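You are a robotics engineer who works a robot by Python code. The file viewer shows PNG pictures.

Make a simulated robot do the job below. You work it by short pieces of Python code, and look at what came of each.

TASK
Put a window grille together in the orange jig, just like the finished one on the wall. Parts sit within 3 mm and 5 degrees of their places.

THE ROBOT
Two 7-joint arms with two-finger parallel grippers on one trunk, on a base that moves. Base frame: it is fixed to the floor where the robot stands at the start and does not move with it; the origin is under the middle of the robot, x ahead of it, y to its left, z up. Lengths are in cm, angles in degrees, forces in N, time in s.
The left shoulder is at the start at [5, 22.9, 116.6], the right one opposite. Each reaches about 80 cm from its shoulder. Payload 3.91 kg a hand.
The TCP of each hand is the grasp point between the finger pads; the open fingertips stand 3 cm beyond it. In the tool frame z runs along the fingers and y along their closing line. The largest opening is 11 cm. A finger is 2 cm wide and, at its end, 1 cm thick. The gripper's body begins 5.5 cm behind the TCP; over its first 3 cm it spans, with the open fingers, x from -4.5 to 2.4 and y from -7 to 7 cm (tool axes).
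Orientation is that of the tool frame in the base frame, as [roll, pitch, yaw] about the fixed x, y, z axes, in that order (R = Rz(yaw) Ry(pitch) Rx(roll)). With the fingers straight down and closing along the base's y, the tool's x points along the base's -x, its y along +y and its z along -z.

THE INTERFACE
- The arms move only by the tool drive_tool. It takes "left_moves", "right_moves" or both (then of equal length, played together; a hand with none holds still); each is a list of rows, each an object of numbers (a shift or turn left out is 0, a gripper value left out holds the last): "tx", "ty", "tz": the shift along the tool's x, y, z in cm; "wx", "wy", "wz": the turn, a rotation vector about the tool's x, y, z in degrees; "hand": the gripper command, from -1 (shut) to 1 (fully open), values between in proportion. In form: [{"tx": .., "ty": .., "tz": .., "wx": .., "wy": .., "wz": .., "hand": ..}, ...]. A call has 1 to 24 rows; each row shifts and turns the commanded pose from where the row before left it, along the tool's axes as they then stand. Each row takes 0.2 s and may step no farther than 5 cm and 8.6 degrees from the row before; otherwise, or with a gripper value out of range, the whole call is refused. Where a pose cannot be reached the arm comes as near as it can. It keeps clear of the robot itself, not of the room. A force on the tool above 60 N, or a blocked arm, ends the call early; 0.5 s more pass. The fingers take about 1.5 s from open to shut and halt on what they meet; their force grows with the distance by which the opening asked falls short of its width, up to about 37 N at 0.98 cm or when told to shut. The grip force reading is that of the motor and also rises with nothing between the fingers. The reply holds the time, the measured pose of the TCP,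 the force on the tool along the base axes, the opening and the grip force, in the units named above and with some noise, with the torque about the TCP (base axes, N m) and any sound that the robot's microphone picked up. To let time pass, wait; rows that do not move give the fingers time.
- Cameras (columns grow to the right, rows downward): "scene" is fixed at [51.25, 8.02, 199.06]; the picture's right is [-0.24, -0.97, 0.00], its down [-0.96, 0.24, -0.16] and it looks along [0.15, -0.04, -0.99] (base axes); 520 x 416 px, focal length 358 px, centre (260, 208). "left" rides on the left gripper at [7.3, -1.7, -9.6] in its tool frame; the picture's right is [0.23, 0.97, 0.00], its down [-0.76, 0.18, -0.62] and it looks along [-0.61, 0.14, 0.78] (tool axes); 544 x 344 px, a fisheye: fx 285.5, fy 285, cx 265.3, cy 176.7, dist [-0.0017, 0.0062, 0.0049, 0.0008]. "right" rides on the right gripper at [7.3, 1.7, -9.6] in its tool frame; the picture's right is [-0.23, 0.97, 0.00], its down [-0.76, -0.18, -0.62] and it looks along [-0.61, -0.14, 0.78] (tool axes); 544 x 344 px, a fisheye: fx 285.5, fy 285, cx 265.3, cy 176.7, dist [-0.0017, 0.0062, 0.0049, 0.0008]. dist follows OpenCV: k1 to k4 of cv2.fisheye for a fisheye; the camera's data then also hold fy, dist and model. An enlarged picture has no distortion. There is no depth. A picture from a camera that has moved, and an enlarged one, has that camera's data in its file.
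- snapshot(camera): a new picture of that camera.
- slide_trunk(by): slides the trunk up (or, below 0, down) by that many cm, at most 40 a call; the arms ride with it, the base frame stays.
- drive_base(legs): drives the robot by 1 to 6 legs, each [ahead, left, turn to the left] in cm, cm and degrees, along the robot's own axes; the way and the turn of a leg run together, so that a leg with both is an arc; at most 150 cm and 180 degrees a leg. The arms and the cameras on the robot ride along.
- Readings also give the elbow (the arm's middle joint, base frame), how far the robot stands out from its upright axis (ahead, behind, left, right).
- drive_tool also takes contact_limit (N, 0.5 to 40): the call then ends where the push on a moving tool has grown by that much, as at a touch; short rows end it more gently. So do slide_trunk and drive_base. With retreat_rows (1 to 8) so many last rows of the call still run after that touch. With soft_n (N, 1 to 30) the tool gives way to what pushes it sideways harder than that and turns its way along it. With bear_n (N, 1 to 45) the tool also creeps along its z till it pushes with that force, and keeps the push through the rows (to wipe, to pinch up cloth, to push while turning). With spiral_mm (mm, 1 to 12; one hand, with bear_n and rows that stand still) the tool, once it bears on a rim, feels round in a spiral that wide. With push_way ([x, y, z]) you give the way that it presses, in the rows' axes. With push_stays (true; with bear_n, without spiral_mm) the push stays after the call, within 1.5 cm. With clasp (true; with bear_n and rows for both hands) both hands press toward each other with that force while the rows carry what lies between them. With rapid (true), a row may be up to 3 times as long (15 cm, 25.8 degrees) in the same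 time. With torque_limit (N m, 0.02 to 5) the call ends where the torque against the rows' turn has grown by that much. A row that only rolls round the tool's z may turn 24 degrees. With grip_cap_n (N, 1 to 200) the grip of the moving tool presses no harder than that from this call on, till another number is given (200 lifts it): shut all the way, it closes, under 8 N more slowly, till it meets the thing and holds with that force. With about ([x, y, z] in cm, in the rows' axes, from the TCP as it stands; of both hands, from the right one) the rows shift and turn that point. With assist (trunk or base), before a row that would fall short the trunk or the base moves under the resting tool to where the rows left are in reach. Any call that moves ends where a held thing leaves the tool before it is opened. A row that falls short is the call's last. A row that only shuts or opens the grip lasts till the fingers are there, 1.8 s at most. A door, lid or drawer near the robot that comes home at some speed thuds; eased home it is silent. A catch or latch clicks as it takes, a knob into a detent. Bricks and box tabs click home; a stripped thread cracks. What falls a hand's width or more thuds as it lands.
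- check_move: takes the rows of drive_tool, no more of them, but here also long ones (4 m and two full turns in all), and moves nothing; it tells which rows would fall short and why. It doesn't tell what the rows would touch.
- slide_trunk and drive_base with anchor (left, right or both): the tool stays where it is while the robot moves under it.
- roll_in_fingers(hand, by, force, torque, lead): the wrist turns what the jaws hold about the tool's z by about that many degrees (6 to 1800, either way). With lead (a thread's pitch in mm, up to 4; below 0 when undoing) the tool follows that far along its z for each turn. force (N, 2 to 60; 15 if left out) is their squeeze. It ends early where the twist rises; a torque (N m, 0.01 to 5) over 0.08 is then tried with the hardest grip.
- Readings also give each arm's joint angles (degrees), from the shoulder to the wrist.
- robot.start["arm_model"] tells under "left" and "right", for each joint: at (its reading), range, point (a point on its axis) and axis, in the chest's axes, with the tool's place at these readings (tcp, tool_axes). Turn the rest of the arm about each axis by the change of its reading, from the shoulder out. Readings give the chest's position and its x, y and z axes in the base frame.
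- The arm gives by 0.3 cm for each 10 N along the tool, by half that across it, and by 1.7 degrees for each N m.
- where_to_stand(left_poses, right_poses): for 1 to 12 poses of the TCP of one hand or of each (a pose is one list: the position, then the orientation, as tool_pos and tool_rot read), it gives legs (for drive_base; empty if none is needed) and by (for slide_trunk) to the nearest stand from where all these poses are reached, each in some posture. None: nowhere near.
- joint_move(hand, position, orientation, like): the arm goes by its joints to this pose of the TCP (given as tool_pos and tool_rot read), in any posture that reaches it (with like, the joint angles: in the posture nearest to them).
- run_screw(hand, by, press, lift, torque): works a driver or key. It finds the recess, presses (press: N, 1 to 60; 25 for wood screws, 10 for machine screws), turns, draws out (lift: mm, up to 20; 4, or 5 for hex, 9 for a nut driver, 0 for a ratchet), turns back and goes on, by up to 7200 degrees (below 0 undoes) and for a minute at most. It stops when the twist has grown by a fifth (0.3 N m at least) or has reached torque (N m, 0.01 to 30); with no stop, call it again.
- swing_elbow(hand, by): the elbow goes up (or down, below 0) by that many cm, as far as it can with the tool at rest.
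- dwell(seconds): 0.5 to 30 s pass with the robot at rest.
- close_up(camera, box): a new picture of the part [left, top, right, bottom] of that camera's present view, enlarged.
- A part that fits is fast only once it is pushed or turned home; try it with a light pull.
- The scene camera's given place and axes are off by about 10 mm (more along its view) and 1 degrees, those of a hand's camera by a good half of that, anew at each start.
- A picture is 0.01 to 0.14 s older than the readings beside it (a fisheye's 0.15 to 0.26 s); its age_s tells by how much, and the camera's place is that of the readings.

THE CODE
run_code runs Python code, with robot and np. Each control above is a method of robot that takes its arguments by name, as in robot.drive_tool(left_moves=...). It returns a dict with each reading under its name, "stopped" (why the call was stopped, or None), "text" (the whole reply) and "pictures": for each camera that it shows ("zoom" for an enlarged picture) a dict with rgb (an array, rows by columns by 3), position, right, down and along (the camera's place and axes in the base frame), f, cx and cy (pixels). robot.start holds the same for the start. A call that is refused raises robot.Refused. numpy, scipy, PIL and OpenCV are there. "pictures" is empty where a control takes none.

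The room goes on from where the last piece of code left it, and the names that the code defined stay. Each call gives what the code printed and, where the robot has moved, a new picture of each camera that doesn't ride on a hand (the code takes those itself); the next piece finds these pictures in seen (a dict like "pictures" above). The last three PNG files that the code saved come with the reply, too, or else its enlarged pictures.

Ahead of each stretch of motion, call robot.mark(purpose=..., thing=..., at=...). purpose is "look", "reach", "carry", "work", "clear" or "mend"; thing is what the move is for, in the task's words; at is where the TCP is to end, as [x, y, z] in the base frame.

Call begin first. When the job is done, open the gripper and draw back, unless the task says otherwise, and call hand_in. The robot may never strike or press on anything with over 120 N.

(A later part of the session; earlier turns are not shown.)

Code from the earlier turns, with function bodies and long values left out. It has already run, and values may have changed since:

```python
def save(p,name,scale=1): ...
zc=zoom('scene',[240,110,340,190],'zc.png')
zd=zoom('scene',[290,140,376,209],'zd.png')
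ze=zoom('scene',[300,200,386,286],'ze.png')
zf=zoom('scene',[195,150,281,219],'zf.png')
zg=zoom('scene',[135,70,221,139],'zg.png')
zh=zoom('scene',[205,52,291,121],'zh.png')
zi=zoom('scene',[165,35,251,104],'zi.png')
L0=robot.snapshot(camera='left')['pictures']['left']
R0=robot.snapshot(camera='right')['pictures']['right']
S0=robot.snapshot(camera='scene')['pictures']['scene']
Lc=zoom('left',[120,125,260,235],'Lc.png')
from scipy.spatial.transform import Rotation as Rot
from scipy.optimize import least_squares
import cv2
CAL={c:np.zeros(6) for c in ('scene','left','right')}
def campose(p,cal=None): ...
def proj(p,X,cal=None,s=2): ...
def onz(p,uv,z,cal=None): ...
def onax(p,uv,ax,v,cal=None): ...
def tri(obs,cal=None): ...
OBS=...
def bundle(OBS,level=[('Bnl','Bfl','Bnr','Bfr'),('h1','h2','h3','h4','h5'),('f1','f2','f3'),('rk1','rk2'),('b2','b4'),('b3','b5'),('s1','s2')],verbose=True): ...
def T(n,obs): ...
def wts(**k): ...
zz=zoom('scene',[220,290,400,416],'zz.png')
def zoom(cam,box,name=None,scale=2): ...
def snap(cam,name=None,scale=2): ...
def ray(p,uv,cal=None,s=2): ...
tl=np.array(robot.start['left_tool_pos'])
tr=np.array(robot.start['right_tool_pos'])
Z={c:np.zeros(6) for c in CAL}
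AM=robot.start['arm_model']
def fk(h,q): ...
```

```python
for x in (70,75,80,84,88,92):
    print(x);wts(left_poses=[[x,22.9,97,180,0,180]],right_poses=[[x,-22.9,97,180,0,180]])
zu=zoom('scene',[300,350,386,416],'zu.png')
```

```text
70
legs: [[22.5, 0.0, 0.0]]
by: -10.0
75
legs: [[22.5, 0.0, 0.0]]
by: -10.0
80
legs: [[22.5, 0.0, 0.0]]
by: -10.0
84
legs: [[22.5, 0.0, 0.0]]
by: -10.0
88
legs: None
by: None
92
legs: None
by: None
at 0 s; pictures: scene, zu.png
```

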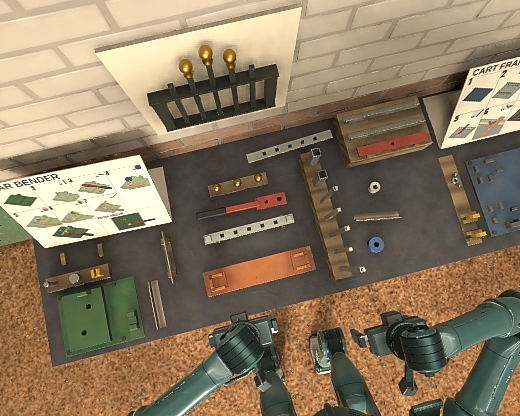

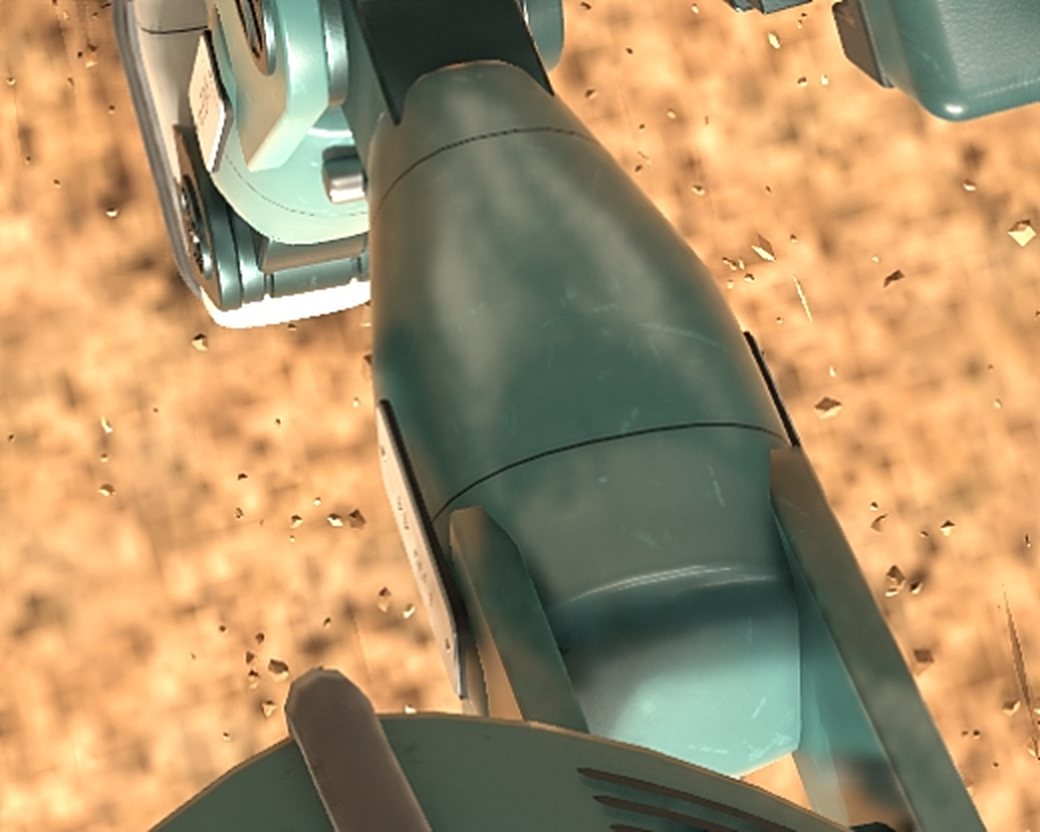

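```python
def RPY(r): return Rot.from_euler('xyz',r,degrees=True).as_matrix()
def toRPY(R): return Rot.from_matrix(R).as_euler('xyz',degrees=True)
def Rz(a): return Rot.from_euler('z',a,degrees=True).as_matrix()
def Ry(a): return Rot.from_euler('y',a,degrees=True).as_matrix()
def Rx(a): return Rot.from_euler('x',a,degrees=True).as_matrix()
DOWN=np.diag([-1.,1,-1])
def ORI(yaw=0,tilt=0):
    # yaw: turn about base z from the default; tilt>0: fingers lean away from the camera side
    return Rz(yaw)@Ry(-tilt)@DOWN
def row(p0,R0_,p1,R1,hand=None):
    t=R0_.T@(np.asarray(p1,float)-p0);w=np.degrees(Rot.from_matrix(R0_.T@R1).as_rotvec())
    d=dict(tx=float(t[0]),ty=float(t[1]),tz=float(t[2]),wx=float(w[0]),wy=float(w[1]),wz=float(w[2]))
    if hand is not None: d['hand']=float(hand)
    return d
ST=dict(robot.start)
def pose(h): return np.array(ST[h+'_tool_pos'],float),RPY(ST[h+'_tool_rot'])
def chk(h,wps):
    p,R=pose(h);rows=[]
    for q,Q in wps:
        rows.append(row(p,R,q,Q));p,R=np.array(q,float),Q
    try: return robot.check_move(**{h+'_moves':rows})['text']
    except robot.Refused as e: return 'refused '+str(e)
print(ORI(0,30)[:,2])
for z in (85,95,105,115):
    print(z,chk('left',[([38,3,z],ORI(-90))]+[([x,0,z],ORI(-90)) for x in (34,31,28,25,22,19,16)]))
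```

```text
[ 0.5   0.   -0.87]
85 left hand would fall short: row 1, 8 (row 1: joint 7 at its end (1 is at the shoulder); short by 3.9 cm and 10.0 degrees; no clear posture reaches the last pose from here; it does with the base -7.1 cm ahead and 7.1 to the left; with assist the robot looks for a place from which the rows are in reach)
95 left hand would fall short: row 1, 2, 7, 8 (row 1: joint 7 at its end (1 is at the shoulder); short by 3.2 cm and 11.0 degrees; no clear posture reaches the last pose from here; it does with the base -7.1 cm ahead and 7.1 to the left; with assist the robot looks for a place from which the rows are in reach)
105 left hand would fall short: row 1, 7, 8 (row 1: joint 6, 7 at its end (1 is at the shoulder); short by 1.9 cm and 10.0 degrees; no clear posture reaches the last pose from here; it does with the base -7.1 cm ahead and 7.1 to the left; with assist the robot looks for a place from which the rows are in reach)
115 left hand would fall short: row 1, 7, 8 (row 1: joint 6, 7 at its end (1 is at the shoulder); short by 1.2 cm and 10.0 degrees; no clear posture reaches the last pose from here; it does with the base -7.1 cm ahead and 7.1 to the left; with assist the robot looks for a place from which the rows are in reach)
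at 0 s; pictures: scene
```

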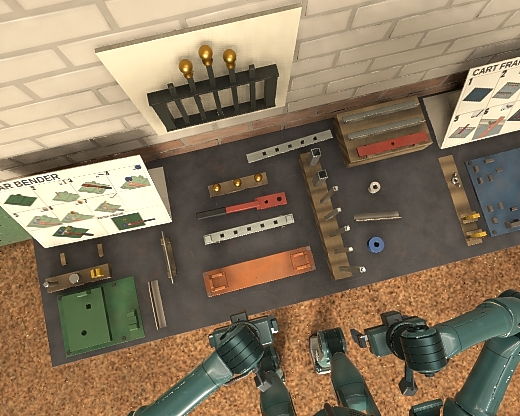

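```python
for z in (85,95,105,115):
    for x in (22,19):
        print(z,x,chk('left',[([38,3,z],ORI(90)),([x,0,z],ORI(90))])[:230])
def ik(h,p,R,q0,stance=(0,0,0,116.56),elbow_pref=None,iters=100):
    Rb=Rz(stance[2]);pc=Rb.T@(np.asarray(p,float)-[stance[0],stance[1],stance[3]]);Rc=Rb.T@R
    lim=np.array(AM[h]['range'],float)
    def res(q):
        t,Q,pts,ax=fk(h,q)
        r=[t-pc,np.degrees(Rot.from_matrix(Q@Rc.T).as_rotvec())*0.5,(q-q0)*0.002]
        return np.concatenate(r)
    s=least_squares(res,np.clip(q0,lim[:,0]+.01,lim[:,1]-.01),bounds=(lim[:,0],lim[:,1]),max_nfev=iters)
    t,Q,pts,ax=fk(h,s.x)
    return s.x,np.linalg.norm(s.fun[:6]),(pts@Rb.T+[stance[0],stance[1],stance[3]])
qL=np.array(ST['left_joint angles']);qR=np.array(ST['right_joint angles'])
tests=[('railB pick',[63.85,7.47,83.6],ORI(90)),('railB place',[50,7.4,85.3],ORI(90)),
('post1 pick',[73,-17.4,95],ORI(180)),('post2 pick',[80,-17.4,95],ORI(180)),('post1 pick90',[73,-17.4,95],ORI(90)),('post place L',[50,20.8,98.5],ORI(90)),('post place R',[50,-6,98.5],ORI(90)),
('top pick',[87.8,-12.45,83.8],ORI(93.6)),('top lift',[85,-5,103],ORI(93.6)),('top place',[50,7.4,102],ORI(90)),
('b4 pick',[61,-17.5,103],ORI(0)),('b1 pick',[44.7,-17.5,109],ORI(0)),('b1 lift',[44.7,-17.5,115],ORI(0)),('b1 over',[50,7.4,128],ORI(0)),('b1 over90',[50,7.4,128],ORI(90)),('f1',[79.3,14.5,85.5],ORI(90)),('f place',[50,7.4,114],ORI(90))]
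for stn in [(20,-5,-25,112),(20,-5,-25,126),(18,-10,-35,116.5)]:
    print(stn)
    for n,p,R in tests:
        q,e,pts=ik('left',p,R,qL,stn);print('  ',n,q.round(0),round(e,2),pts[3].round(0))
```

```text
85 22 every row is in reach
85 19 every row is in reach
95 22 every row is in reach
95 19 left hand would fall short: row 2 (row 2: the arm would meet the robot's body; short by 1.1 cm and 0.0 degrees; the last pose is in reach with the trunk moved by 5.0 cm; with assist the robot looks for a place from which the rows 
105 22 every row is in reach
105 19 left hand would fall short: row 2 (row 2: the arm would meet the robot's body; short by 2.3 cm and 0.0 degrees; no clear posture reaches the last pose from here; it does with the base -7.1 cm ahead and 7.1 to the left; with assist
115 22 every row is in reach
115 19 left hand would fall short: row 2 (row 2: the arm would meet the robot's body; short by 2.3 cm and 0.0 degrees; no clear posture reaches the last pose from here; it does with the base -7.1 cm ahead and 7.1 to the left; with assist
(20, -5, -25, 112)
   railB pick [ 102.   71. -124.  125. -100.   69.  -10.] 0.0 [ 57.  35. 113.]
   railB place [ 102.   69. -128.  144. -106.   72.   11.] 3.43 [ 58.  34. 114.]
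   post1 pick [ 139.   -2. -147.  126. -133.   23. -172.] 22.77 [ 53.   3. 134.]
   post2 pick [ 112.   20. -147.   79. -164.  -24. -172.] 24.56 [ 64.  10. 122.]
   post1 pick90 [ 115.   18. -128.   79.  -58.   69.  -18.] 0.0 [ 63.   9. 124.]
   post place L [121. 117. -95. 144. -75. 115. -33.] 3.8 [ 37.  44. 106.]
   post place R [ 156.   18. -141.  138.  -45.   43.    4.] 0.0 [ 50.  15. 139.]
   top pick [  87.   10. -119.   26.  -64.   75.  -48.] 0.0 [ 64.   4. 110.]
   top lift [ 116.   30. -124.   59.  -61.   86.  -40.] 0.0 [ 63.  16. 123.]
   top place [ 149.   69. -124.  144.  -59.   89.    3.] 2.99 [ 53.  36. 122.]
   b4 pick [ 122.   23. -110.  100.  -62.   79.  -86.] 0.0 [ 61.  12. 127.]
   b1 pick [ 139.   14. -102.  114.  -45.   74.  -66.] 0.0 [ 55.  10. 135.]
   b1 lift [143.  15. -99. 107. -39.  83. -71.] 0.0 [ 53.  11. 136.]
   b1 over [ 170.   53. -111.  110.  -29.  115.  -92.] 0.94 [ 48.  33. 132.]
   b1 over90 [ 170.   53. -111.  110.  -29.  115.   -2.] 0.94 [ 48.  33. 132.]
   f1 [ 108.   66. -128.   91.  -82.   69.  -45.] 0.0 [ 58.  33. 115.]
   f place [ 165.   65. -117.  135.  -39.  101.    2.] 0.0 [ 50.  37. 126.]
(20, -5, -25, 126)
   railB pick [  75.   61. -119.  110. -115.   54.   -6.] 0.0 [ 59.  31. 121.]
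   railB place [  61.   65. -116.  134. -139.   65.   18.] 0.0 [ 57.  33. 118.]
   post1 pick [ 102.   17. -147.   96. -164.    7. -172.] 20.68 [ 64.   8. 131.]
   post2 pick [  97.   18. -147.   75. -164.  -12. -172.] 22.13 [ 65.   9. 128.]
   post1 pick90 [  98.   16. -128.   74.  -70.   58.  -15.] 0.0 [ 64.   7. 129.]
   post place L [ 106.  122. -127.  144. -111.   84.  -39.] 2.87 [ 33.  44. 121.]
   post place R [  88.   39. -109.  136. -105.   77.   34.] 0.0 [ 65.  19. 125.]
   top pick [  70.    3. -112.    8.  -70.   65.  -57.] 2.42 [ 60.   1. 115.]
   top lift [ 103.   31. -126.   62.  -65.   71.  -38.] 0.0 [ 65.  15. 131.]
   top place [ 112.   68. -130.  144.  -97.   73.    8.] 4.18 [ 57.  34. 130.]
   b4 pick [ 106.   21. -116.  103.  -79.   67.  -79.] 0.0 [ 64.  10. 133.]
   b1 pick [ 120.    9. -110.  122.  -71.   64.  -52.] 0.0 [ 60.   5. 141.]
   b1 lift [ 130.   11. -107.  120.  -58.   66.  -59.] 0.0 [ 58.   7. 145.]
   b1 over [149.  68. -99. 135. -41. 105. -82.] 0.0 [ 53.  36. 138.]
   b1 over90 [ 165.   65. -117.  135.  -39.  101.    2.] 0.0 [ 50.  37. 140.]
   f1 [  89.   56. -132.   78.  -80.   48.  -47.] 0.0 [ 61.  28. 124.]
   f place [ 145.   69. -127.  144.  -63.   87.    3.] 3.68 [ 54.  36. 136.]
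(18, -10, -35, 116.5)
   railB pick [ 104.   96. -133.  125. -109.   67.  -22.] 0.0 [ 52.  32. 115.]
   railB place [ 111.  112. -147.  144. -123.   76.  -15.] 3.05 [ 44.  35. 111.]
   post1 pick [ 126.   14. -147.  135. -131.   49. -172.] 24.8 [ 60.  -3. 133.]
   post2 pick [  77.   23. -147.    2. -164.  -87. -172.] 24.62 [ 64.  -1. 108.]
   post1 pick90 [ 114.   43. -130.   94.  -73.   67.  -13.] 0.0 [ 65.   9. 125.]
   post place L [104. 147. -90. 144. -89. 105. -58.] 1.6 [ 26.  35. 110.]
   post place R [ 129.   60. -129.  144.  -79.   74.   21.] 3.07 [ 62.  19. 126.]
   top pick [  90.   35. -126.   48.  -64.   64.  -45.] 0.0 [ 66.   4. 115.]
   top lift [ 119.   54. -127.   74.  -70.   83.  -39.] 0.0 [ 63.  16. 125.]
   top place [ 126.  110. -104.  144.  -73.  112.  -15.] 6.06 [ 47.  34. 111.]
   b4 pick [ 121.   47. -116.  117.  -72.   78.  -81.] 0.0 [ 64.  12. 127.]
   b1 pick [ 138.   32. -109.  134.  -53.   72.  -57.] 0.0 [ 59.   8. 136.]
   b1 lift [ 145.   34. -106.  127.  -43.   79.  -63.] 0.0 [ 57.  10. 138.]
   b1 over [ 170.   71. -106.  126.  -30.  115.  -76.] 6.82 [ 54.  28. 128.]
   b1 over90 [ 170.   71. -106.  126.  -30.  115.   14.] 6.82 [ 54.  28. 128.]
   f1 [ 105.   87. -128.   89.  -88.   67.  -54.] 0.0 [ 56.  29. 116.]
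   f place [ 170.   88. -119.  144.  -43.  115.   12.] 3.37 [ 54.  30. 119.]
at 0 s; pictures: scene
```

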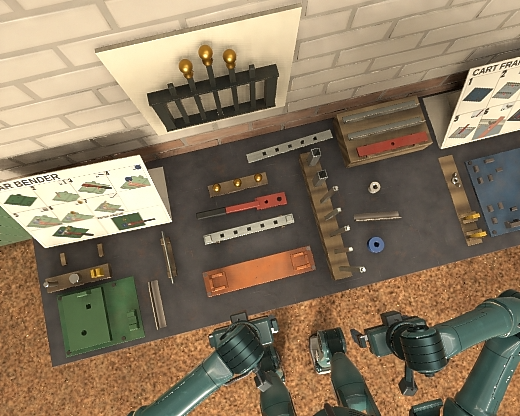

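```python
def emu(stn,wps):
    Rb=Rz(stn[2]);o=np.array([stn[0],stn[1],stn[3]-116.56])
    return chk('left',[(Rb.T@(np.array(p,float)-o),Rb.T@R) for p,R in wps])
A=(8.5,-12,-30,116.56);B=(16.5,-15,-30,116.56);Ah=(8.5,-12,-30,127)
print(emu(A,[([60,3,105],ORI(60)),([63.85,7.47,83.6],ORI(90)),([57,7.4,91],ORI(90)),([50,7.4,85.3],ORI(90)),([60,3,100],ORI(90)),([80,-17.4,101],ORI(90)),([80,-17.4,94.5],ORI(90)),([50,20.8,102],ORI(90)),([50,20.8,97],ORI(90))]))
print(emu(A,[([50,20.8,102],ORI(90)),([73,-17.4,101],ORI(180,8)),([73,-17.4,94.5],ORI(180,8)),([50,-6,102],ORI(180,8)),([50,-6,97],ORI(180,8))]))
print(emu(B,[([75,-5,105],ORI(90)),([87.8,-12.45,83.8],ORI(93.6)),([80,2,100],ORI(90))]))
print(emu(A,[([70,5,105],ORI(90)),([50,7.4,105],ORI(90)),([50,7.4,101],ORI(90))]))
for s in (A,Ah):
    print(emu(s,[([61,-17.5,110],ORI(0)),([61,-17.5,103],ORI(0)),([50,16.4,123],ORI(0)),([50,16.4,103],ORI(0)),([50,-17.5,103],ORI(0)),([50,-1.6,123],ORI(0)),([50,-1.6,103],ORI(0)),([44.7,-17.5,108],ORI(0)),([50,7.4,128],ORI(0)),([50,7.4,108],ORI(0))]))
print(emu(A,[([79.3,14.5,85.5],ORI(0)),([50,11.9,110],ORI(0)),([79.3,.5,85.5],ORI(0)),([50,2.9,110],ORI(0)),([50,7.4,118],ORI(0))]))
for n,p,R in tests:
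    q,e,pts=ik('left',p,R,np.array([120,40,-115,100,-65,80,-20.]),B if n.startswith('top p') and 'pick' in n else A);print('  ',n,q.round(0),round(e,2),pts[3].round(0))
r=robot.snapshot(camera='left');print(r.keys(),r['text'])
```

```text
every row is in reach
every row is in reach
every row is in reach
every row is in reach
left hand would fall short: row 3, 4, 5, 9, 10 (row 3: joint 1, 6 at its end (1 is at the shoulder); short by 12.3 cm and 0.0 degrees; another posture of the arm reaches the last pose; with assist the robot looks for a place from which the rows are in reach)
left hand would fall short: row 9, 10 (row 9: joint 1, 6 at its end (1 is at the shoulder); short by 3.0 cm and 0.0 degrees; another posture of the arm reaches the last pose; with assist the robot looks for a place from which the rows are in reach)
left hand would fall short: row 5 (row 5: joint 1, 6 at its end (1 is at the shoulder); short by 3.4 cm and 0.0 degrees; another posture of the arm reaches the last pose; with assist the robot looks for a place from which the rows are in reach)
   railB pick [ 105.   77. -134.  101.  -92.   61.  -37.] 0.0 [ 46.  27. 117.]
   railB place [ 101.   96. -129.  132. -110.   71.  -21.] 0.0 [ 38.  33. 115.]
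   post1 pick [ 107.   31. -129.   64.  -62.   70.   54.] 0.0 [ 55.   5. 123.]
   post2 pick [  94.   19. -121.   27.  -62.   81.   34.] 0.0 [ 54.  -2. 118.]
   post1 pick90 [ 103.   33. -120.   64.  -70.   74.  -35.] 0.0 [ 55.   5. 121.]
   post place L [105. 124. -96. 129. -93. 100. -55.] 0.0 [ 25.  36. 112.]
   post place R [ 122.   67. -123.  133.  -84.   80.    1.] 0.0 [ 49.  24. 123.]
   top pick [  85.   31. -118.   37.  -67.   68.  -54.] 0.0 [ 63.   1. 113.]
   top lift [  97.   24. -117.    8.  -66.   93.  -73.] 0.59 [ 55.   0. 119.]
   top place [ 119.  101. -106.  137.  -84.  103.  -23.] 0.0 [ 37.  34. 114.]
   b4 pick [ 114.   43. -113.   97.  -74.   82. -101.] 0.0 [ 53.  11. 125.]
   b1 pick [ 122.   42. -102.  123.  -65.   86.  -73.] 0.0 [ 52.  12. 129.]
   b1 lift [126.  41. -96. 117. -58.  94. -74.] 0.0 [ 51.  12. 131.]
   b1 over [ 170.   67. -127.  108.  -51.  115. -109.] 5.46 [ 41.  28. 130.]
   b1 over90 [ 170.   67. -127.  108.  -51.  115.  -19.] 5.46 [ 41.  28. 130.]
   f1 [  91.   60. -123.   49.  -67.   67.  -76.] 0.0 [ 52.  20. 116.]
   f place [ 170.   87. -135.  127.  -65.  115.  -16.] 1.68 [ 41.  31. 119.]
dict_keys(['stopped', 'text', 'taken', 'pictures']) taken
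at 0 s; pictures: scene
```

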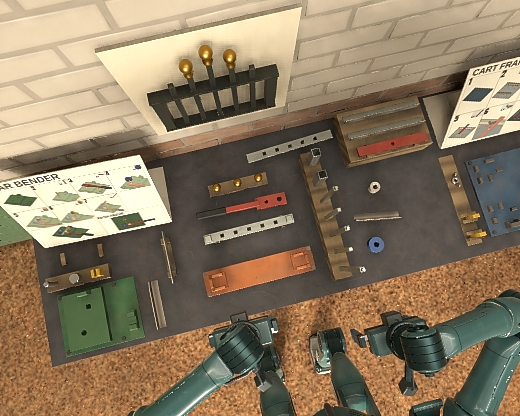

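```python
LOG=[]
def upd(r,show=True,h='left'):
    ST.update({k:v for k,v in r.items() if k!='pictures'});LOG.append({k:v for k,v in r.items() if k!='pictures'})
    if show:
        print('t',r.get('t'),'stopped',r['stopped'],'pos',r[h+'_tool_pos'],'rot',r[h+'_tool_rot'],'F',r[h+'_contact_force'],'M',r[h+'_moment'],'open',r[h+'_opening'],'grip',r[h+'_gripper_force'])
        print('  q',r[h+'_joint angles'],'elbow',r[h+'_elbow'],'chest',r['chest position'],{k:v for k,v in r.items() if k not in robot.start})
    return r
robot.mark(purpose='reach',thing='bottom rail of the grille',at=[63.85,7.47,83.7])
r=robot.drive_base(legs=[[11.45,-9.5,-30]]);print(r['text'],r['pictures'].keys());upd(r,False)
L1=snap('left','L1.png');print({k:v for k,v in L1.items() if k!='rgb'})
```

```text
t: 2.2
left_tool_pos: [49.76, -19.27, 117.7]
left_tool_rot: [180.0, -0.1, 150.5]
left_contact_force: [-0.1, -0.8, -0.1]
left_moment: [0.03, 0.02, -0.01]
left_opening: 10.98
left_gripper_force: 0.1
left_joint angles: [130.5, 37.1, -102.7, 103.8, -56.2, 94.9, -115.4]
left_elbow: [50.2, 10.59, 133.01]
right_tool_pos: [28.67, -40.92, 117.18]
right_tool_rot: [-180.0, 0.0, 150.5]
right_contact_force: [-0.1, 0.3, 0.3]
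right_moment: [0.01, 0.0, 0.03]
right_opening: 11.0
right_gripper_force: 0.0
right_joint angles: [102.1, 41.4, -62.0, 120.0, -61.8, 115.2, -92.6]
right_elbow: [13.03, -62.64, 122.41]
trunk travel left (down, up): [-38.6, 11.7]
robot x, y, heading: [8.84, -12.1, -29.6]
stands out: [43.8, 29.5, 46.5, 49.0]
chest position: [8.69, -12.04, 116.59]
chest axes: [[0.8701, -0.4929, -0.0002], [0.4929, 0.8701, 0.0004], [0.0, -0.0004, 1.0]] dict_keys([])
{'position': array([ 42.77, -17.26, 127.2 ]), 'right': array([0.28, 0.96, 0.  ]), 'down': array([ 0.75, -0.22,  0.62]), 'along': array([ 0.6 , -0.17, -0.78]), 'f': 285.5, 'cx': 265.3, 'cy': 176.7, 'fy': 285.0, 'dist': array([-0.  ,  0.01,  0.  ,  0.  ]), 'model': 'fisheye', 'age_s': 0.203, 'cam': 'left'}
at 2 s; pictures: scene, L1.png
```

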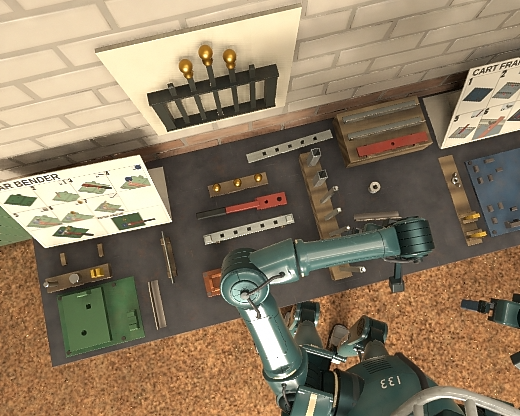

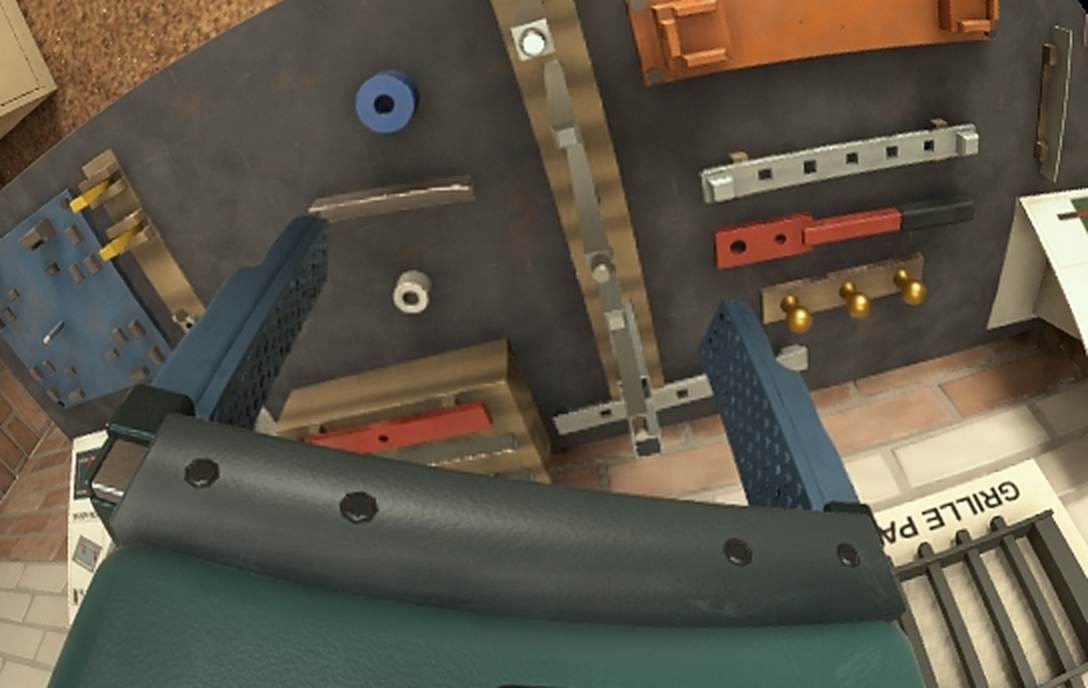

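```python
L1a=zoom('left',[340,40,500,190],'L1a.png')
L1b=zoom('left',[240,5,340,165],'L1b.png')
L1c=zoom('left',[430,225,544,344],'L1c.png')
```

```text
at 2 s; pictures: L1a.png, L1b.png, L1c.png
```

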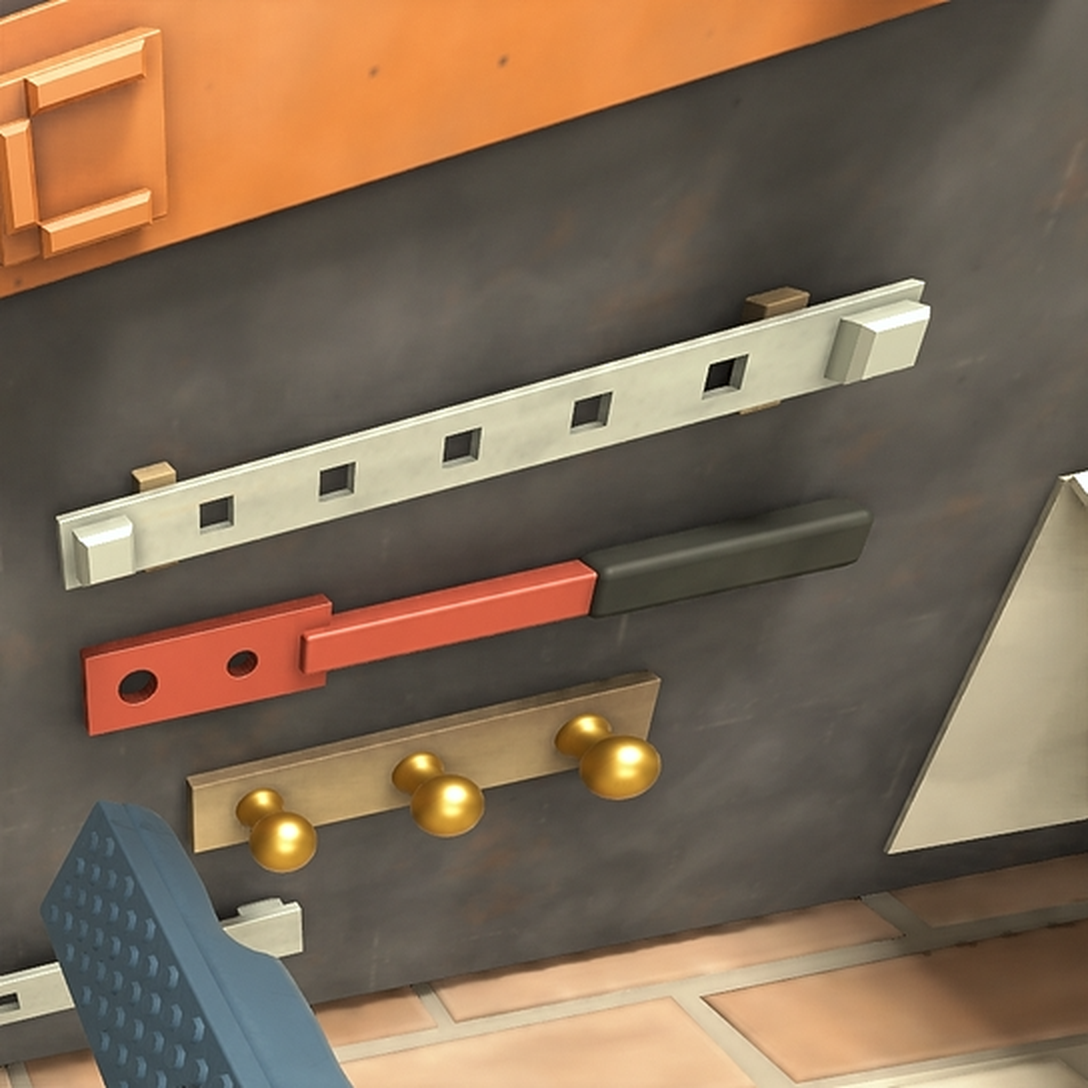

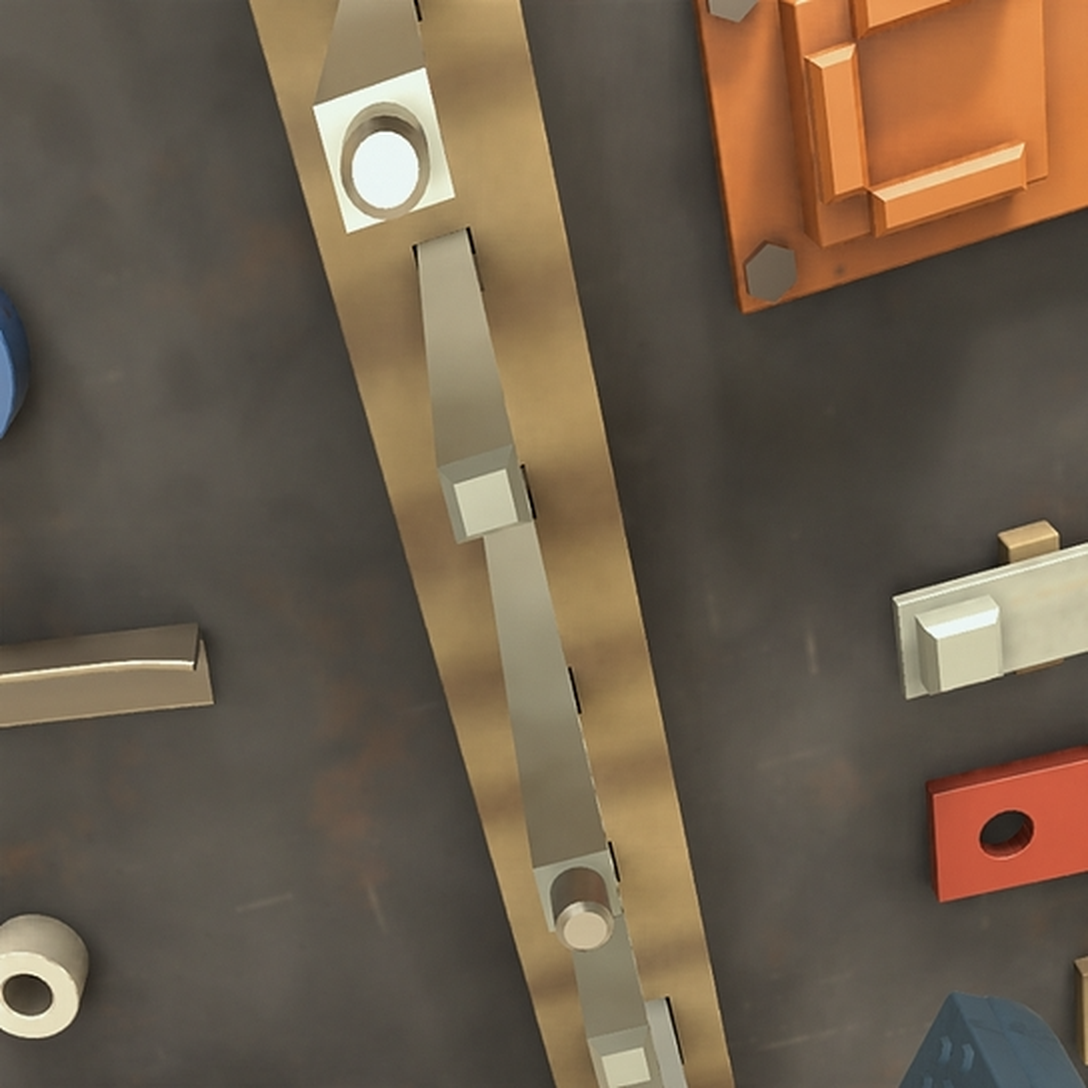

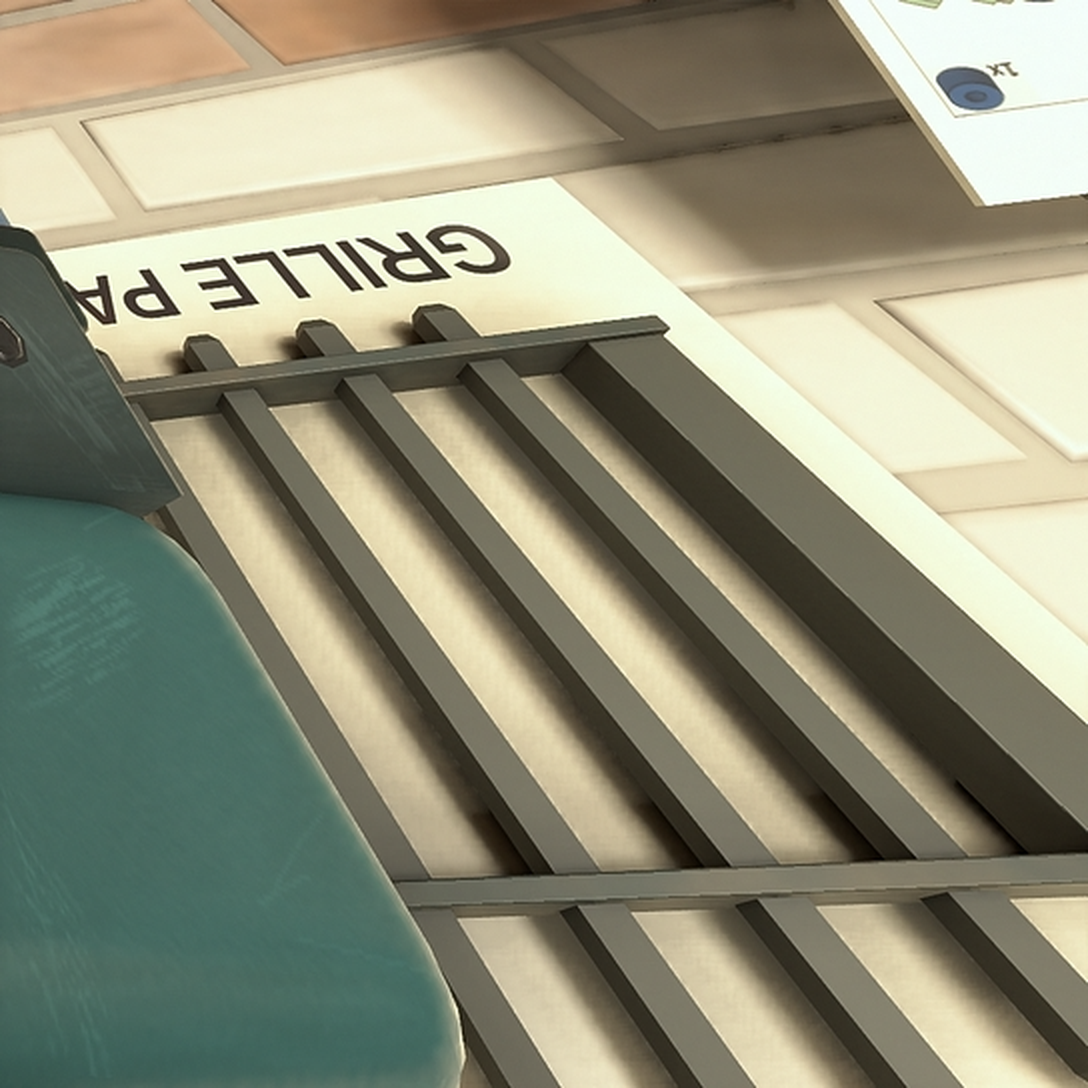

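```python
L1d=zoom('left',[270,145,410,240],'L1d.png')
L1e=zoom('left',[305,0,405,100],'L1e.png')
```

```text
at 2 s; pictures: L1d.png, L1e.png
```

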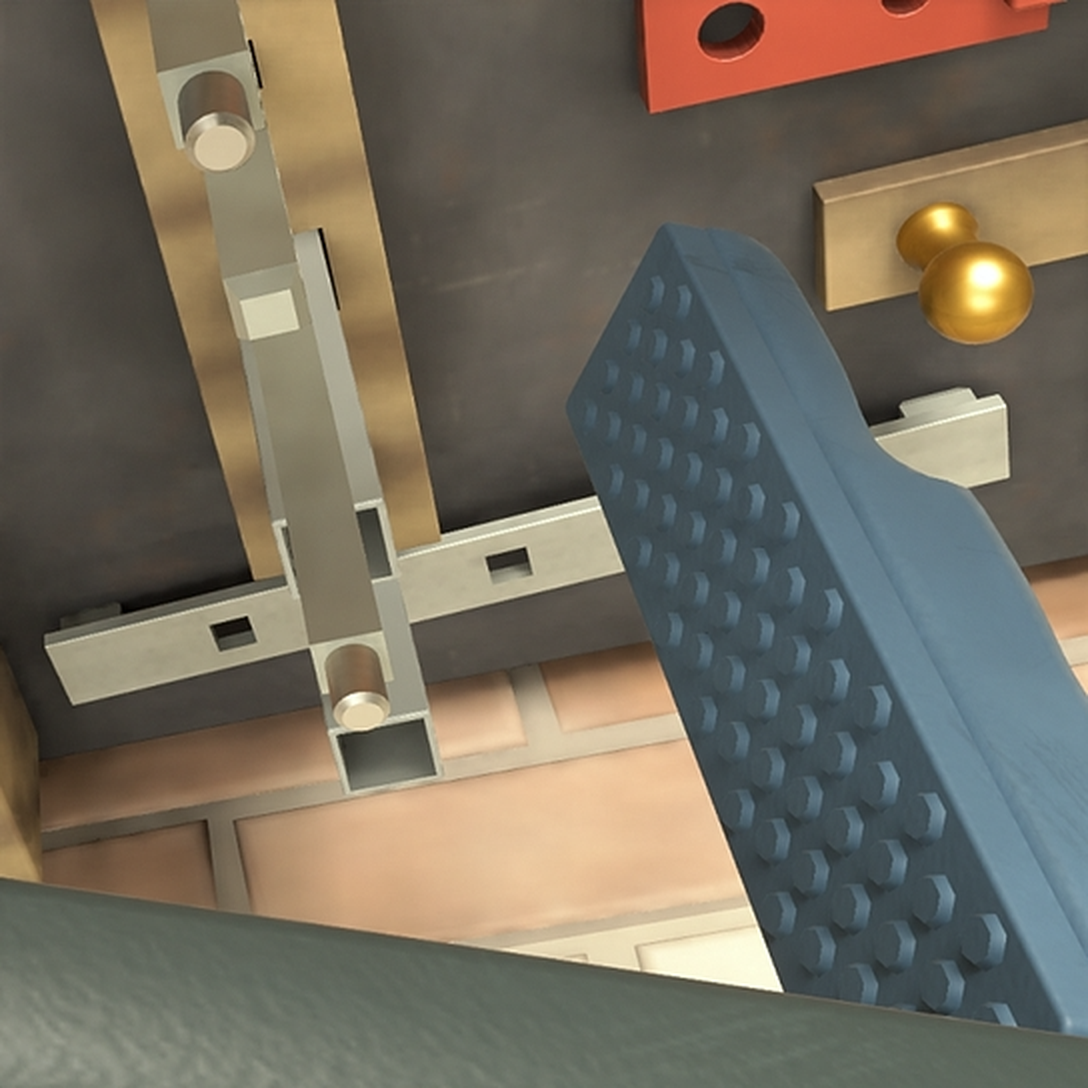

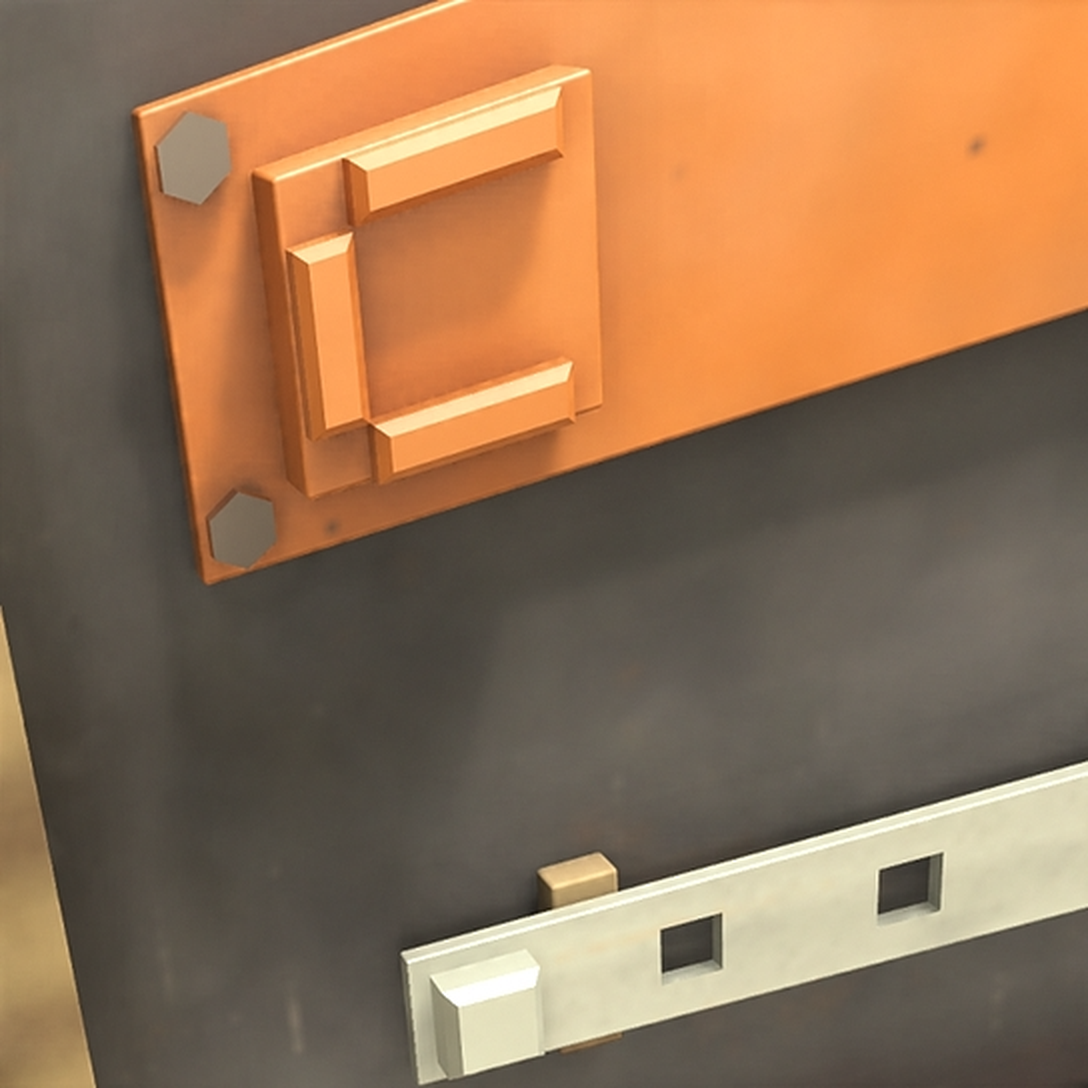

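```python
def add(n,p,uv): OBS.setdefault(n,[]).append((p,uv))
for n,uv in dict(h1=(725,375),h2=(591,410),h3=(461,446),h4=(337,480),h5=(217,513),f1=(620,767),f2=(447,805),f3=(283,842),s1=(503,62),s2=(374,72)).items(): add(n,L1a,uv)
for n,uv in dict(b1=(385,170),b2=(483,503),b3=(585,928),b4=(625,1068),Bfr=(770,274)).items(): add(n,L1b,uv)
for n,uv in dict(b3=(220,147),b4=(270,314),b5=(362,713),th3=(509,562),th5=(234,633),tnl=(1006,406),tfl=(1009,477),tnr=(45,648),tfr=(73,705),p2fl=(440,776),p2fr=(344,794),p2nl=(426,714),p1nl=(381,502),p1fl=(395,576),p1nr=(277,525)).items(): add(n,L1d,uv)
for n,uv in dict(Bnr=(196,158),Bfr=(243,530),h5=(691,948),h4=(910,888),s2=(976,146)).items(): add(n,L1e,uv)
for n,uv in dict(th3=(518,373),th5=(778,295),tnl=(92,547),tfl=(64,465),tnr=(965,285),tfr=(937,204)).items(): add(n,zc,uv)
for n,uv in dict(p1nl=(360,474),p1nr=(456,449),p1fl=(333,380),p2nl=(283,206),p2fr=(353,91),p2fl=(257,113)).items(): add(n,zd,uv)
def vkey(p): return (p['cam'],)+tuple(np.round(p['position'],3))
def campose(p,cal=None):
    cal=cal or CAL;c=cal[p['cam']]
    if '_M' not in p:
        M=np.stack([p['right'],p['down'],p['along']],1);U,_,Vt=np.linalg.svd(M);p['_M']=U@Vt;p['_k']=vkey(p)
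    M=p['_M'];o=np.array(p['position'])+M@c[:3];M=M@cv2.Rodrigues(np.radians(c[3:]))[0]
    v=cal.get(p['_k'])
    if v is not None:
        o=o+v[:3];M=cv2.Rodrigues(np.radians(v[3:]))[0]@M
    return o,M
LEVEL=[('Bnl','Bfl','Bnr','Bfr'),('h1','h2','h3','h4','h5'),('f1','f2','f3'),('rk1','rk2'),('b2','b4'),('b3','b5'),('s1','s2'),('th3','th5','tnl','tfl','tnr','tfr'),('p1nl','p1nr','p1fl','p2nl','p2fr','p2fl')]
DIST=[('h1','h5',18.0),('f1','f3',14.0)]
VPRI={}
def bundle(verbose=True,show=None):
    names=[n for n in OBS if len(OBS[n])>1];cams=['scene','left','right']
    views=sorted({vkey(p) for n in names for p,_ in OBS[n] if p['cam']!='scene'})
    keys=cams+views;K=6*len(keys)
    x0=np.concatenate([CAL.get(c,np.zeros(6)) for c in keys]+[tri(OBS[n]) for n in names])
    sig={'scene':np.array([.6,.6,1.2,.6,.6,.6]),'left':np.array([.35,.35,.8,.35,.35,.35]),'right':np.array([.35,.35,.8,.35,.35,.35])}
    sv=np.array([.12,.12,.12,.06,.06,.06])
    def unpack(x):
        return {c:x[6*i:6*i+6] for i,c in enumerate(keys)},{n:x[K+3*i:K+3+3*i] for i,n in enumerate(names)}
    pics={}
    for n in names:
        for p,uv in OBS[n]: pics.setdefault(id(p),(p,[],[]));pics[id(p)][1].append(n);pics[id(p)][2].append(uv)
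    def res(x):
        cal,P=unpack(x);r=[cal[c]/sig[c] for c in cams]
        for v in views:
            m,s=VPRI.get(v,(np.zeros(6),sv));r.append((cal[v]-m)/s)
        for p,ns,uvs in pics.values():
            r.append(((proj(p,np.array([P[n] for n in ns]),cal)-np.array(uvs))/1.5).ravel())
        for g in LEVEL:
            zs=np.array([P[n][2] for n in g]);r.append((zs-zs.mean())/0.02)
        for a,b,d in DIST: r.append([(np.linalg.norm(P[a]-P[b])-d)/0.02])
        return np.concatenate(r)
    s=least_squares(res,x0);cal,P=unpack(s.x)
    if verbose:
        for k in keys: print(k if isinstance(k,str) else (k[0],np.array(k[1:])),cal[k])
        for n in names:
            if show is None or n in show: print(n,P[n],round(max(np.abs(proj(p,P[n],cal)-uv).max() for p,uv in OBS[n]),1))
    return cal,P
cal,P=bundle();CAL.update(cal)

from scipy.spatial.transform import Slerp
def H(opening): return float(np.clip(opening/5.5-1,-1,1))
def fkpose(r,h='left'):
    t,Q,_,_=fk(h,r[h+'_joint angles']);C=np.array(r['chest axes']).T
    return np.array(r['chest position'])+C@t,C@Q
print(fkpose(ST)[0],toRPY(fkpose(ST)[1]))
CMD={'left':[np.array([49.8,-19.35,117.7]),ORI(-29.5)]}
def plan(p0,R0_,wps,rad=4,v=4.5,w=8.0,acc=1.5,endv=None):
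    # wps: (pos,R) list; corners rounded; returns poses, one for each row
    Ps=[np.array(p0,float)]+[np.array(a[0],float) for a in wps];Rs=[R0_]+[a[1] for a in wps]
    L=[max(np.linalg.norm(Ps[i+1]-Ps[i]),1e-6) for i in range(len(wps))]
    sl=Slerp(np.arange(len(Rs)),Rot.from_matrix(np.array(Rs)))
    us=np.linspace(0,len(wps),400*len(wps)+1);pts=[]
    rr=[0]+[min(wps[i-1][2] if len(wps[i-1])>2 else rad,L[i-1]/2,L[i]/2) for i in range(1,len(wps))]+[0]
    for u in us:
        i=min(int(u),len(wps)-1);s=(u-i)*L[i];p=Ps[i]+(Ps[i+1]-Ps[i])*(u-i)
        j=None
        if s<rr[i]: j=i;t=.5+.5*s/rr[i]
        elif L[i]-s<rr[i+1]: j=i+1;t=.5-.5*(L[i]-s)/rr[j]
        if j is not None:
            a=Ps[j]+(Ps[j-1]-Ps[j])*rr[j]/L[j-1];b=Ps[j]+(Ps[j+1]-Ps[j])*rr[j]/L[j]
            p=(1-t)**2*a+2*t*(1-t)*Ps[j]+t*t*b
        pts.append(p)
    pts=np.array(pts);rots=sl(us)
    dl=np.linalg.norm(np.diff(pts,axis=0),axis=1);da=np.degrees((rots[:-1].inv()*rots[1:]).magnitude())
    ds=np.maximum(np.maximum(dl,da*v/w),1e-9);S=np.concatenate([[0],np.cumsum(ds)]);Sm=(S[1:]+S[:-1])/2
    sp=np.minimum(v,np.minimum(np.sqrt(2*acc*Sm),np.sqrt(2*(endv or acc)*(S[-1]-Sm))))
    Tt=np.concatenate([[0],np.cumsum(ds/sp)]);n=max(1,int(np.ceil(Tt[-1])))
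    uu=np.interp(np.linspace(0,Tt[-1],n+1)[1:],Tt,us);uu[-1]=us[-1]
    return [(np.array([np.interp(u,us,pts[:,k]) for k in range(3)]),sl(u).as_matrix()) for u in uu]
def go(wps,h='left',hand=None,hand_from=None,rad=4,v=4.5,w=8.0,acc=1.5,endv=None,tail=[],dry=False,show=True,**kw):
    p,R=CMD[h];poses=plan(p,R,wps,rad,v,w,acc,endv) if wps else [];rows=[]
    for i,(q,Q) in enumerate(poses):
        hv=hand
        if hand is not None and hand_from is not None: hv=hand_from+(hand-hand_from)*min(1,(i+1)/max(1,len(poses)*0.7))
        rows.append(row(p,R,q,Q,hv));p,R=q,Q
    rows+=tail
    assert len(rows)<=24,len(rows)
    c=robot.check_move(**{h+'_moves':rows})['text']
    if dry or 'every row' not in c:
        print(len(rows),'rows;',c);assert dry,'not in reach';return poses
    r=robot.drive_tool(**{h+'_moves':rows},**kw);upd(r,show,h)
    if r['stopped'] or 'bear_n' in kw or 'soft_n' in kw:
        CMD[h]=[(np.array(r[h+'_tool_pos'])+fkpose(r,h)[0])/2,R]
    else: CMD[h]=[p,R]
    LOG[-1]['cmd']=(p.copy(),R.copy())
    if show: print('  rows',len(rows),'cmd',p,'meas-cmd',np.array(r[h+'_tool_pos'])-p,'fk-cmd',fkpose(r,h)[0]-p,'rot err',np.degrees(Rot.from_matrix(RPY(r[h+'_tool_rot'])@R.T).as_rotvec()))
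    return r
ps=go([([58,-2,114],ORI(35)),([63.8,7.45,92],ORI(90.4))],rad=10,dry=True)
for q,Q in ps: print(q,toRPY(Q))
```

```text
scene [ 0.27 -0.64  0.51  0.07  0.32 -0.36]
left [ 0.13 -0.03 -1.29 -0.24 -0.07 -0.2 ]
right [ 0.01 -0.15  0.46 -0.11  0.01  0.23]
('left', array([ 32.03,  11.91, 127.21])) [-0.01 -0.    0.02 -0.02 -0.05 -0.01]
('left', array([ 42.77, -17.26, 127.2 ])) [-0.    0.02  0.    0.03  0.03  0.01]
('right', array([ 24.64, -13.68, 126.9 ])) [-0.01  0.   -0.02  0.   -0.   -0.01]
Bnl [46.59 24.69 81.69] 1.2
Bfl [52.8  24.67 81.69] 0.8
Bnr [46.82 -9.73 81.69] 2.0
Bfr [53.03 -9.72 81.7 ] 1.9
s1 [51.51  7.83 81.2 ] 1.0
s2 [50.63  3.83 81.19] 0.8
h1 [63.77 16.56 82.  ] 1.2
h2 [63.77 12.07 82.  ] 1.8
h3 [63.8   7.56 82.  ] 1.1
h4 [63.83  3.07 82.  ] 1.2
h5 [63.87 -1.44 82.  ] 1.2
f1 [79.27 14.64 84.15] 0.3
f2 [79.3   7.64 84.15] 0.3
f3 [79.36  0.64 84.15] 0.5
b1 [ 44.52 -17.54 109.19] 2.7
b2 [ 49.97 -17.53 102.69] 4.3
b3 [ 55.48 -17.48 106.32] 1.2
b4 [ 60.97 -17.46 102.69] 1.4
b5 [ 66.46 -17.42 106.31] 1.7
rk1 [ 41.49 -20.32  85.18] 1.0
rk2 [ 41.47 -14.75  85.18] 2.1
th3 [ 87.87 -12.47  82.23] 2.2
th5 [ 88.47 -21.42  82.23] 0.3
tnl [85.52  2.37 82.24] 0.2
tfl [88.43  2.58 82.23] 0.6
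tnr [ 87.37 -27.49  82.24] 1.0
tfr [ 90.27 -27.31  82.24] 0.9
p2fl [ 81.16 -16.16  95.69] 1.8
p2fr [ 81.15 -18.58  95.7 ] 0.6
p2nl [ 78.74 -16.17  95.7 ] 1.8
p1nl [ 71.74 -16.2   95.71] 2.0
p1fl [ 74.13 -16.21  95.69] 2.4
p1nr [ 71.78 -18.56  95.71] 2.7
[ 49.71 -19.34 117.74] [179.96  -0.02 150.54]
18 rows; every row is in reach
[ 50.   -18.92 117.61] [180.     0.   152.09]
[ 50.53 -17.8  117.37] [180.     0.   156.28]
[ 51.4  -15.97 116.98] [180.     0.   163.05]
[ 52.4  -13.85 116.53] [180.     0.   170.96]
[ 53.41 -11.72 116.07] [-180.      0.    178.86]
[ 54.4   -9.61 115.59] [-180.      0.   -173.23]
[ 55.35  -7.64 114.93] [-180.      0.   -165.33]
[ 56.25  -5.81 114.06] [-180.      0.   -157.42]
[ 57.09  -4.13 112.99] [-180.      0.   -149.52]
[ 58.03  -2.3  111.43] [-180.      0.   -141.61]
[ 59.08  -0.37 109.11] [-180.      0.   -133.71]
[ 60.     1.25 106.35] [-180.      0.   -125.81]
[ 60.84   2.62 103.24] [-180.     0.  -117.9]
[ 61.66   3.97 100.1 ] [-180.    0. -110.]
[62.49  5.32 96.96] [-180.      0.   -102.09]
[63.2   6.47 94.28] [180.     0.   -95.33]
[63.64  7.18 92.62] [-180.      0.    -91.17]
[63.8   7.45 92.  ] [180.    0.  -89.6]
at 2 s; pictures: scene
```

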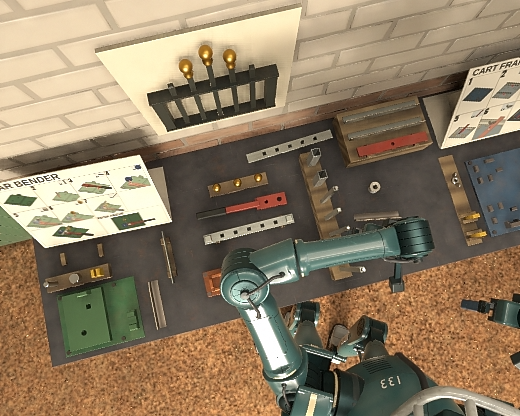

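```python
CMD['left']=[np.array([49.76,-19.33,117.7]),ORI(-29.5)]
robot.mark(purpose='reach',thing='bottom rail of the grille',at=[63.8,7.56,83.7])
r=go([([58,-2,114],ORI(35)),([63.8,7.56,90],ORI(90.35))],rad=10,hand=H(5.2),hand_from=1)
print(r['pictures'].keys())
L2=snap('left','L2.png');print(L2['position'])
L2a=zoom('left',[170,0,400,230],'L2a.png')
```

```text
t 6.2 stopped None pos [63.77, 7.56, 89.99] rot [180.0, -0.1, -89.6] F [1.0, 0.0, -0.3] M [0.0, 0.01, -0.01] open 5.2 grip 0.0
  q [109.8, 82.1, -125.8, 105.5, -91.7, 73.7, -37.3] elbow [44.75, 29.01, 117.52] chest [8.79, -11.9, 116.65] {"left joints allow a turn about the tool's z of": [130.0, -210.0]}
  rows 18 cmd [63.8   7.56 90.  ] meas-cmd [-0.03  0.   -0.01] fk-cmd [-0.05  0.01  0.06] rot err [-0.1  -0.    0.05]
dict_keys([])
[65.49  0.22 99.57]
at 6 s; pictures: scene, L2.png, L2a.png
```

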